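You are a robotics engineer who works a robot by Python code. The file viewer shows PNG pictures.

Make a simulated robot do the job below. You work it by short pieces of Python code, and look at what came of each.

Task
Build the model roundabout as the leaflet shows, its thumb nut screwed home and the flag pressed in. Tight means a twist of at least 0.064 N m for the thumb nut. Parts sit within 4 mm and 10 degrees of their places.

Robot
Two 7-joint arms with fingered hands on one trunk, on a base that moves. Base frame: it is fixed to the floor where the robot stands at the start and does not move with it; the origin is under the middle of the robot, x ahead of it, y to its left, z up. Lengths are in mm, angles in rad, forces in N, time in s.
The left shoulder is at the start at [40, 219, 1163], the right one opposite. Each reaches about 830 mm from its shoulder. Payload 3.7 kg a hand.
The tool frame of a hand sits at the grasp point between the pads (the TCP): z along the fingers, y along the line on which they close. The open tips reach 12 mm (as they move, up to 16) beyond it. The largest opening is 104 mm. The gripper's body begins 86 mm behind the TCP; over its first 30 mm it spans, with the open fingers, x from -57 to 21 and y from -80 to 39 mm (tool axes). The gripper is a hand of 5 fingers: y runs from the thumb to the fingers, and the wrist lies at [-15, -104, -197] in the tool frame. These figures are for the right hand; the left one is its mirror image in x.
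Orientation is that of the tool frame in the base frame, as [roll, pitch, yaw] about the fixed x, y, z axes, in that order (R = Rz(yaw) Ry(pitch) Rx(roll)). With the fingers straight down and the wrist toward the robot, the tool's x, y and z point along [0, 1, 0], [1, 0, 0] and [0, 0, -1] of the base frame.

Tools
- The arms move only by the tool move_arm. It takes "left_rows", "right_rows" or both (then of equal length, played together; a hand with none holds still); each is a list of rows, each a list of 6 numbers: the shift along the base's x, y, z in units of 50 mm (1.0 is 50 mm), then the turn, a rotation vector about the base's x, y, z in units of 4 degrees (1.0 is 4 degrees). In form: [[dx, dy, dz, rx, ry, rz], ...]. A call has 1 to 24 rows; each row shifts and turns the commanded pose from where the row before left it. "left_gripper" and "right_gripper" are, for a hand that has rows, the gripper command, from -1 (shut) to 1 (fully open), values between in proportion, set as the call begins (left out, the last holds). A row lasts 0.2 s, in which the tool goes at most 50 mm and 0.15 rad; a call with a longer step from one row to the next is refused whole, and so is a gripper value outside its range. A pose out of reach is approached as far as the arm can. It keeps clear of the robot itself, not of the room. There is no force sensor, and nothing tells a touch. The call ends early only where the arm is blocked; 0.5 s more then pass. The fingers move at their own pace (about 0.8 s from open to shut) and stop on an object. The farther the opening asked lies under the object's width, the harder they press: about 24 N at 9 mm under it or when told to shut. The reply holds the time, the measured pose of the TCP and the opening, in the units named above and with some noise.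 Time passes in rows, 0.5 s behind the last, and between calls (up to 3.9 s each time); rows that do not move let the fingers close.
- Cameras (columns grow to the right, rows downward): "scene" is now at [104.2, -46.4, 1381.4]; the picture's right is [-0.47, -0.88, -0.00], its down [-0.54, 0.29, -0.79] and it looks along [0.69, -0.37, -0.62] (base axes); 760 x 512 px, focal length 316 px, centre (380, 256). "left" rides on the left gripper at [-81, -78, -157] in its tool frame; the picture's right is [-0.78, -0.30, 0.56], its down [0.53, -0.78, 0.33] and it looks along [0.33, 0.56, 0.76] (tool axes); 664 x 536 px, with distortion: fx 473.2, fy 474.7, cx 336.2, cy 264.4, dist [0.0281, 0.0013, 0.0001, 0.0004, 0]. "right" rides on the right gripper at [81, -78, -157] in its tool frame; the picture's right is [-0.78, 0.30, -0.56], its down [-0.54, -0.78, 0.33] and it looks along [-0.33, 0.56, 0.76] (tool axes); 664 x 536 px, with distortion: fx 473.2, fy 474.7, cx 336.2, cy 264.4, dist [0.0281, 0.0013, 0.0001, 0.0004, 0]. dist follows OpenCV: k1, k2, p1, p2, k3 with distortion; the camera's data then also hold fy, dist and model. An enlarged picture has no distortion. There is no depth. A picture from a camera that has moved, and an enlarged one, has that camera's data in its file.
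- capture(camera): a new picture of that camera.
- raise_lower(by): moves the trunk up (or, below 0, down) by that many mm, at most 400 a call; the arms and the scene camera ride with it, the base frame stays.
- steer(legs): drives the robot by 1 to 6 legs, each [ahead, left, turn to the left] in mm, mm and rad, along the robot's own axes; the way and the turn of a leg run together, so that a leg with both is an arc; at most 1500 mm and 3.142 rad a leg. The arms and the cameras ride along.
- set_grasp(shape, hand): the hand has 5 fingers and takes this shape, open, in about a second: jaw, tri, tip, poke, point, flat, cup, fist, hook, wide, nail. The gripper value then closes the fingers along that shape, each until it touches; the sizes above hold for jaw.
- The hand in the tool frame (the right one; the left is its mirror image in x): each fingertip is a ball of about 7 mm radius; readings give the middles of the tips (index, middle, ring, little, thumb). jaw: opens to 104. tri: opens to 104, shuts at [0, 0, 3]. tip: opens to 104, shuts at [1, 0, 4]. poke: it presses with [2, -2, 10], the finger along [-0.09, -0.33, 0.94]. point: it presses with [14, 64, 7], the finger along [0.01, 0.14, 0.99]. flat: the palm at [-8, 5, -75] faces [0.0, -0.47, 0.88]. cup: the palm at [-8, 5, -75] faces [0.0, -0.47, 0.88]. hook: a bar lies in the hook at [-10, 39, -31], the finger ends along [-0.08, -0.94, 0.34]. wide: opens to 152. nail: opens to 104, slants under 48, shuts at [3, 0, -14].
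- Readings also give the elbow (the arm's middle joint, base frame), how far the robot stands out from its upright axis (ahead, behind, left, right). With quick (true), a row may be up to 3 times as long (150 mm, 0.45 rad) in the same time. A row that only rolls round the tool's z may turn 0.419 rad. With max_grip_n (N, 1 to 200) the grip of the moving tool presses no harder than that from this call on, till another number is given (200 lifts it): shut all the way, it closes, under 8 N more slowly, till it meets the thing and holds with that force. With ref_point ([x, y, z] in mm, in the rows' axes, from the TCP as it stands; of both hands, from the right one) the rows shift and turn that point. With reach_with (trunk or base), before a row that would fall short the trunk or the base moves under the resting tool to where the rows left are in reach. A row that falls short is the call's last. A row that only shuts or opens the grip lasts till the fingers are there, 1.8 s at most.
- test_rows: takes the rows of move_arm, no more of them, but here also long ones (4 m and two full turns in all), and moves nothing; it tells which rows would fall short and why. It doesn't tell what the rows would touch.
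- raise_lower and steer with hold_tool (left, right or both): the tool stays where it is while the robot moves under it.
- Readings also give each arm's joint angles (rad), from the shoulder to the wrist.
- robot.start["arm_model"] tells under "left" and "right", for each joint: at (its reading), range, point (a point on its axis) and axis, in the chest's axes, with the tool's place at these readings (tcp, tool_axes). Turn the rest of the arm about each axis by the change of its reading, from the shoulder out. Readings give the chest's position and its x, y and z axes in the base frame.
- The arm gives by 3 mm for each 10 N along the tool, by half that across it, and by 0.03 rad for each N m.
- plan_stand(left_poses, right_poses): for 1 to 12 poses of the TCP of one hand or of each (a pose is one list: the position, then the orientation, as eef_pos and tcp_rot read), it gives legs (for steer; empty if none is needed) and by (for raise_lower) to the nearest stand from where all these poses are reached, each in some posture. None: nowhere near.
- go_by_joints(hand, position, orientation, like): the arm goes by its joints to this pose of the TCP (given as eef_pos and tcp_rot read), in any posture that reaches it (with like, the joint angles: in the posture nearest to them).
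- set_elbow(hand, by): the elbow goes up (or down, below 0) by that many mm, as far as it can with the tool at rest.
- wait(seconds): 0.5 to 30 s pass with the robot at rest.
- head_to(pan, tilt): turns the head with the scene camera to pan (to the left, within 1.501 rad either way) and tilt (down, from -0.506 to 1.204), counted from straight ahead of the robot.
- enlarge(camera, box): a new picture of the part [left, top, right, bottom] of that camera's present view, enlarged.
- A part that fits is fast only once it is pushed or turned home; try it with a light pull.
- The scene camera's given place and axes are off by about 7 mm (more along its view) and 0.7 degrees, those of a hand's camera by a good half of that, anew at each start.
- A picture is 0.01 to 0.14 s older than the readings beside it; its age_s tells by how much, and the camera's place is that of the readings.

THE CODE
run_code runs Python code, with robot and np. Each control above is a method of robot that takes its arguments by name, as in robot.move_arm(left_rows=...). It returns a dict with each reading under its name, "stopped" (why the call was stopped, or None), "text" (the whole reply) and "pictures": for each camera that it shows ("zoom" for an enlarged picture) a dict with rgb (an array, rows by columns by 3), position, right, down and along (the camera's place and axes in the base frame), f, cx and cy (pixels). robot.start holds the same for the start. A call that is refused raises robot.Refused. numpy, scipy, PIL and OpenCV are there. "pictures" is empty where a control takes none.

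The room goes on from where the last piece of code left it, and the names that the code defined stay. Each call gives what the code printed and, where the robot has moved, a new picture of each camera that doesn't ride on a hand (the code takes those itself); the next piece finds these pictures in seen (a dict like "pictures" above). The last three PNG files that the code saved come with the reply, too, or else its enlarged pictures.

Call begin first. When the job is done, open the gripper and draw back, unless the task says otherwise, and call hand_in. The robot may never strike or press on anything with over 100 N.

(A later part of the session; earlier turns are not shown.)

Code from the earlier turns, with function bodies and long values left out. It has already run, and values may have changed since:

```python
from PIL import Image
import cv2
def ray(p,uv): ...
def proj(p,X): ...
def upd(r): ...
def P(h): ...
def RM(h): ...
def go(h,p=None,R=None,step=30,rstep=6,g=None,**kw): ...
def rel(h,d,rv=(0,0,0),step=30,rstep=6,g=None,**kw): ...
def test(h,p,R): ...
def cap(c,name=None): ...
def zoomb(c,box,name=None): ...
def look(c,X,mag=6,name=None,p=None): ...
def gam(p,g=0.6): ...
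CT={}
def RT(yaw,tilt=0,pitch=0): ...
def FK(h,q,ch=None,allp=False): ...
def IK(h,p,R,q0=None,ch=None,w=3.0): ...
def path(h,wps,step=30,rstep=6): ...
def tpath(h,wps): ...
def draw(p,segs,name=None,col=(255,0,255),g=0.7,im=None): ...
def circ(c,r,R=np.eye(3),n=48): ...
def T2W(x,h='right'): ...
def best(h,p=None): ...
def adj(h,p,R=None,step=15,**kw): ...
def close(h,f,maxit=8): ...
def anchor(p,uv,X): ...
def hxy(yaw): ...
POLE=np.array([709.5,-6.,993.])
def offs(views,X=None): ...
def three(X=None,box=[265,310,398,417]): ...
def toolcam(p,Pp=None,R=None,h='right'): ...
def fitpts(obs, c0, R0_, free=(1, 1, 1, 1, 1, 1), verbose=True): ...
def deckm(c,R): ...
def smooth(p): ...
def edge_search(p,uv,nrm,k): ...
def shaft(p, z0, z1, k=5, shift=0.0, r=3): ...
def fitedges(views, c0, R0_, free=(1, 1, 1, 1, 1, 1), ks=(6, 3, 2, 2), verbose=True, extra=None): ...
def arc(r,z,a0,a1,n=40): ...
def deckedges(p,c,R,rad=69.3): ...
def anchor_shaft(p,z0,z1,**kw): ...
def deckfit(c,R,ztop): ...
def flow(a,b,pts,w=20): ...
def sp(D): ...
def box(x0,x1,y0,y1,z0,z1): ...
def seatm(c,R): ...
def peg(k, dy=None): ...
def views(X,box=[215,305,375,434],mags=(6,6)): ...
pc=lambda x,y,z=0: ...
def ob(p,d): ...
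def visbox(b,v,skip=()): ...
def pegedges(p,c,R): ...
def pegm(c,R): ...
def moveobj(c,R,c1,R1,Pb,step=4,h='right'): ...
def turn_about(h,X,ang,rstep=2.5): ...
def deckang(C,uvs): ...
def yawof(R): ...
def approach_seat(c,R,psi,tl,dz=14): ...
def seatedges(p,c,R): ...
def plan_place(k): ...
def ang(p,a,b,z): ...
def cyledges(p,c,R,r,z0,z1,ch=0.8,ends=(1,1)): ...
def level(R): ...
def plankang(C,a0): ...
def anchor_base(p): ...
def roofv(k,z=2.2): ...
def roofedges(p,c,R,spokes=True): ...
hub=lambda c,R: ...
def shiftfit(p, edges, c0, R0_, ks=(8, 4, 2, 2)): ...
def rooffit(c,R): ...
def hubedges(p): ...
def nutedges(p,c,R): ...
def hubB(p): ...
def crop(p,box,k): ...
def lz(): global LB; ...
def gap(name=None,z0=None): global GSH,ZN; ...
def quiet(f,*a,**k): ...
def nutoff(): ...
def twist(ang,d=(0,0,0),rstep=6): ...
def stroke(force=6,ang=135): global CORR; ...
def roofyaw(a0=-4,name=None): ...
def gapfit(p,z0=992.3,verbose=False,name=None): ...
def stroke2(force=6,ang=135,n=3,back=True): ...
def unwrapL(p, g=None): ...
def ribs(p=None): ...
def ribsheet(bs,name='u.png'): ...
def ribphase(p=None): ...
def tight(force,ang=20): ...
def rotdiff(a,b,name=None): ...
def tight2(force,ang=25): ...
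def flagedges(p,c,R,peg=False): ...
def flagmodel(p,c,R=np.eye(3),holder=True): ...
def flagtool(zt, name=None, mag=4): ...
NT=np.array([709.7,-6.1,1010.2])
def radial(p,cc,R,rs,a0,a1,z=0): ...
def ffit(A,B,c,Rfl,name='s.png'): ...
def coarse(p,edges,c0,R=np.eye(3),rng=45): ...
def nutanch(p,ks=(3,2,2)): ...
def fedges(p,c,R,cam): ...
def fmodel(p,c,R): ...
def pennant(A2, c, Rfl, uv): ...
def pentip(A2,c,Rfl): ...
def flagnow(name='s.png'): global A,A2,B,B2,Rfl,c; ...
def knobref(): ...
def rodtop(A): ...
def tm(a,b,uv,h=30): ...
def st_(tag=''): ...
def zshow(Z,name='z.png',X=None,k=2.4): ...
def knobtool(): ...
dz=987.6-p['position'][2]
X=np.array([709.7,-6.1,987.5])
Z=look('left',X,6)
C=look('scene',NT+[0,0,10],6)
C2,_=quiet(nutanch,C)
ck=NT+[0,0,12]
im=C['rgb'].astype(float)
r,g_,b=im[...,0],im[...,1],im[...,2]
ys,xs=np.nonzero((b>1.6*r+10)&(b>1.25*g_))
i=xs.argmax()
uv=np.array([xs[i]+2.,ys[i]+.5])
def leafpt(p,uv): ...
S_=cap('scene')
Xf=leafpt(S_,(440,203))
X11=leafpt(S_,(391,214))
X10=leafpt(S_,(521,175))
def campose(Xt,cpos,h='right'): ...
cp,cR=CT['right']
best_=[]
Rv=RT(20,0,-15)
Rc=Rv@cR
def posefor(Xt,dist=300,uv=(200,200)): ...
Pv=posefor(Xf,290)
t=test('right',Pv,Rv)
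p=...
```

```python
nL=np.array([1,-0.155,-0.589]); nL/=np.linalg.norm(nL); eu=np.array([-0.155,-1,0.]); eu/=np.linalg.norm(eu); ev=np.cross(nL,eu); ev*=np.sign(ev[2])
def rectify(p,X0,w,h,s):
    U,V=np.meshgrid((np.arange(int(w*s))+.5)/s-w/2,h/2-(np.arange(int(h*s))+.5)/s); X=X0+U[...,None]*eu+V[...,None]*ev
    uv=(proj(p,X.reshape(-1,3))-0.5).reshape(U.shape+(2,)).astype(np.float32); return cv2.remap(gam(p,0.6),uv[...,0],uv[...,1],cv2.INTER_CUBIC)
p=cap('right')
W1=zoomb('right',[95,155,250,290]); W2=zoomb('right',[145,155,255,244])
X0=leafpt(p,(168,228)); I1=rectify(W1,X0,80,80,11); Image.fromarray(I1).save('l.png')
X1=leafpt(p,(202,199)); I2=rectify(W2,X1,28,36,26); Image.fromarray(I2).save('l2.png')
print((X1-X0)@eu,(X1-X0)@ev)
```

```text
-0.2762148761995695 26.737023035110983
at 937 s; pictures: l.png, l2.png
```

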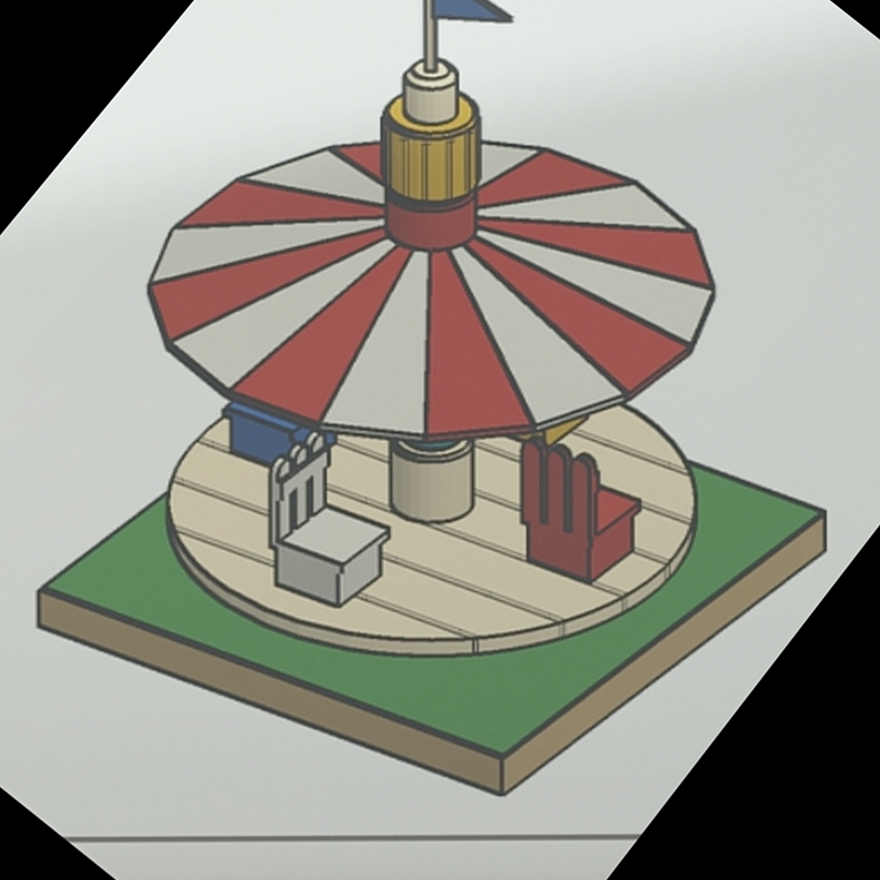

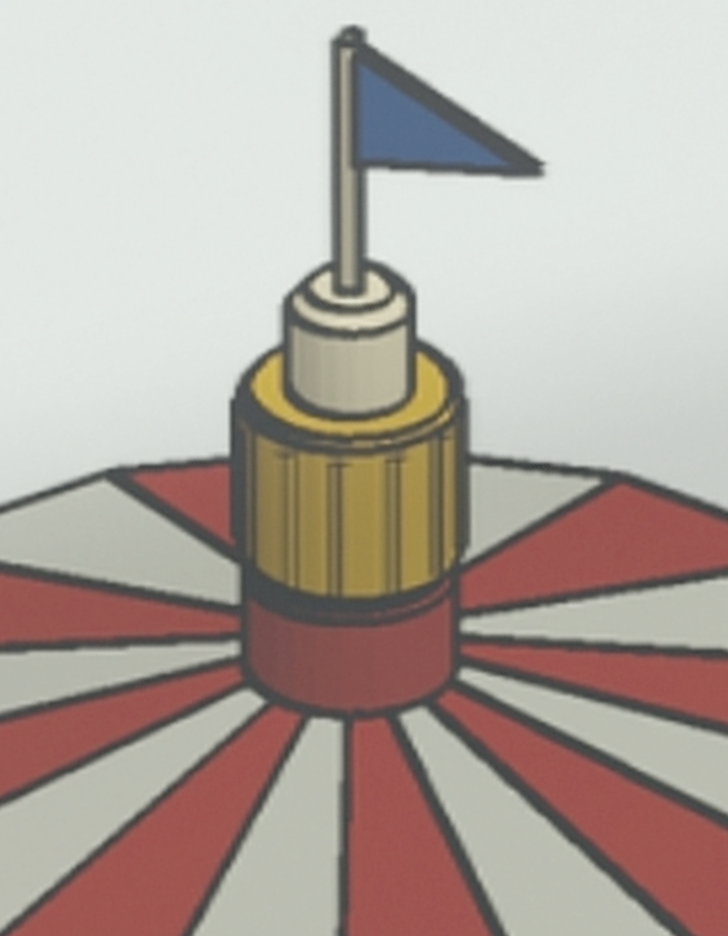

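```python
go('right',Pv+[-90,0,50],Rv,step=25)
go('right',[520,-400,1060],RT(5,0),step=30,g=1.0,max_grip_n=200)
print(test('left',P('left')+[-110,50,30],RM('left'))[:120])
rel('left',[-110,50,30],step=20,g=1.0)
upd(robot.wait(seconds=2))
print('roof',roofyaw(-8))
C=anchor_base(look('scene',POLE+[0,0,-90],4.5)); print('deck',plankang(C,-99))
C=look('scene',POLE+[0,0,-30],3.2,'c.png')
A=look('left',np.array([710,-6,950.]),2.0,'a.png')
print(P('left'),P('right'))
```

```text
every row is in reach
left fingertips at the last pose, as now bent (base frame): [[606.0, 256.0, 1029.0], [619.0, 263.0
roof (array([709.4,  -6.2, 953. ]), array([-0. , -0. , -7.7]))
centre [710.   -6.4 873. ] tilt [0. 0.] yaw -8.6 inl 0.86 372
deck [-4.33, -97.75, 0.2, 1.0]
[ 631.9  208.3 1008.4] [ 520.9 -401.2 1061.3]
at 945 s; pictures: scene, c.png, a.png
```

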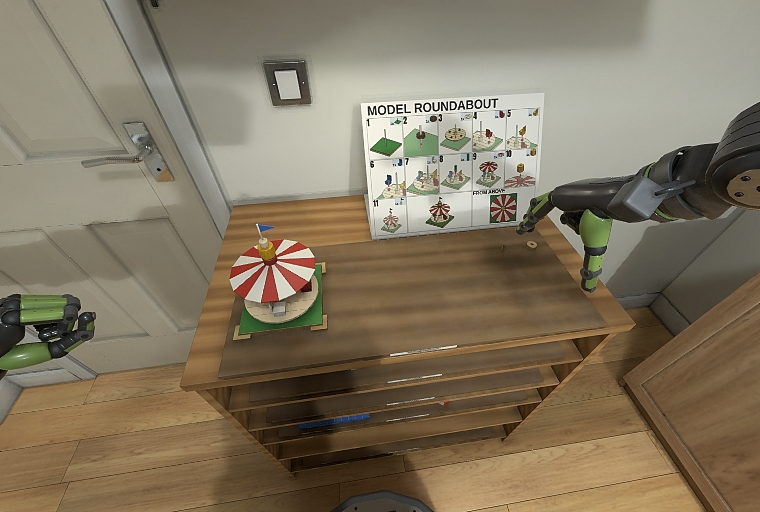

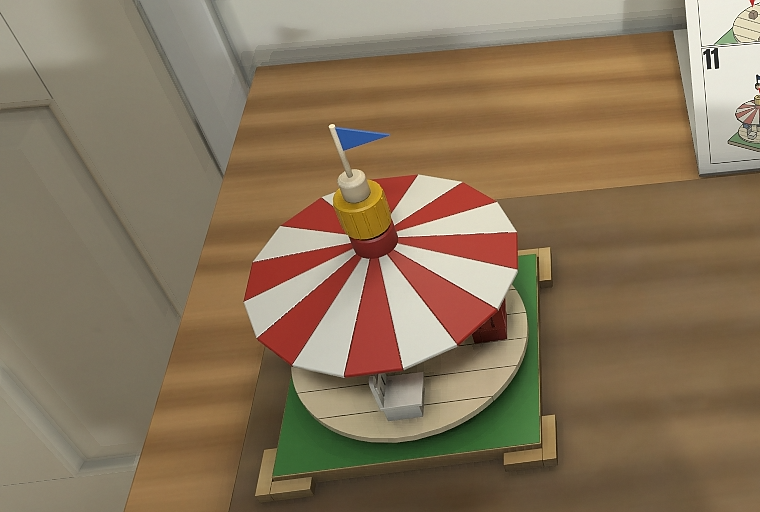

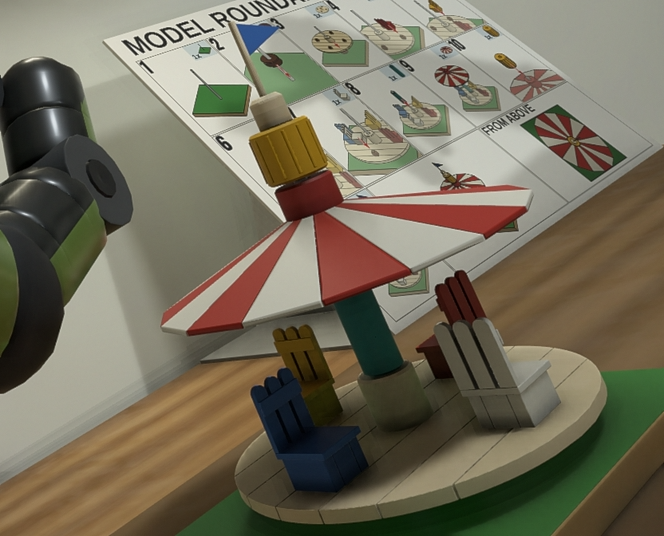

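Request:
hand_in()

```text
Handed in.
```

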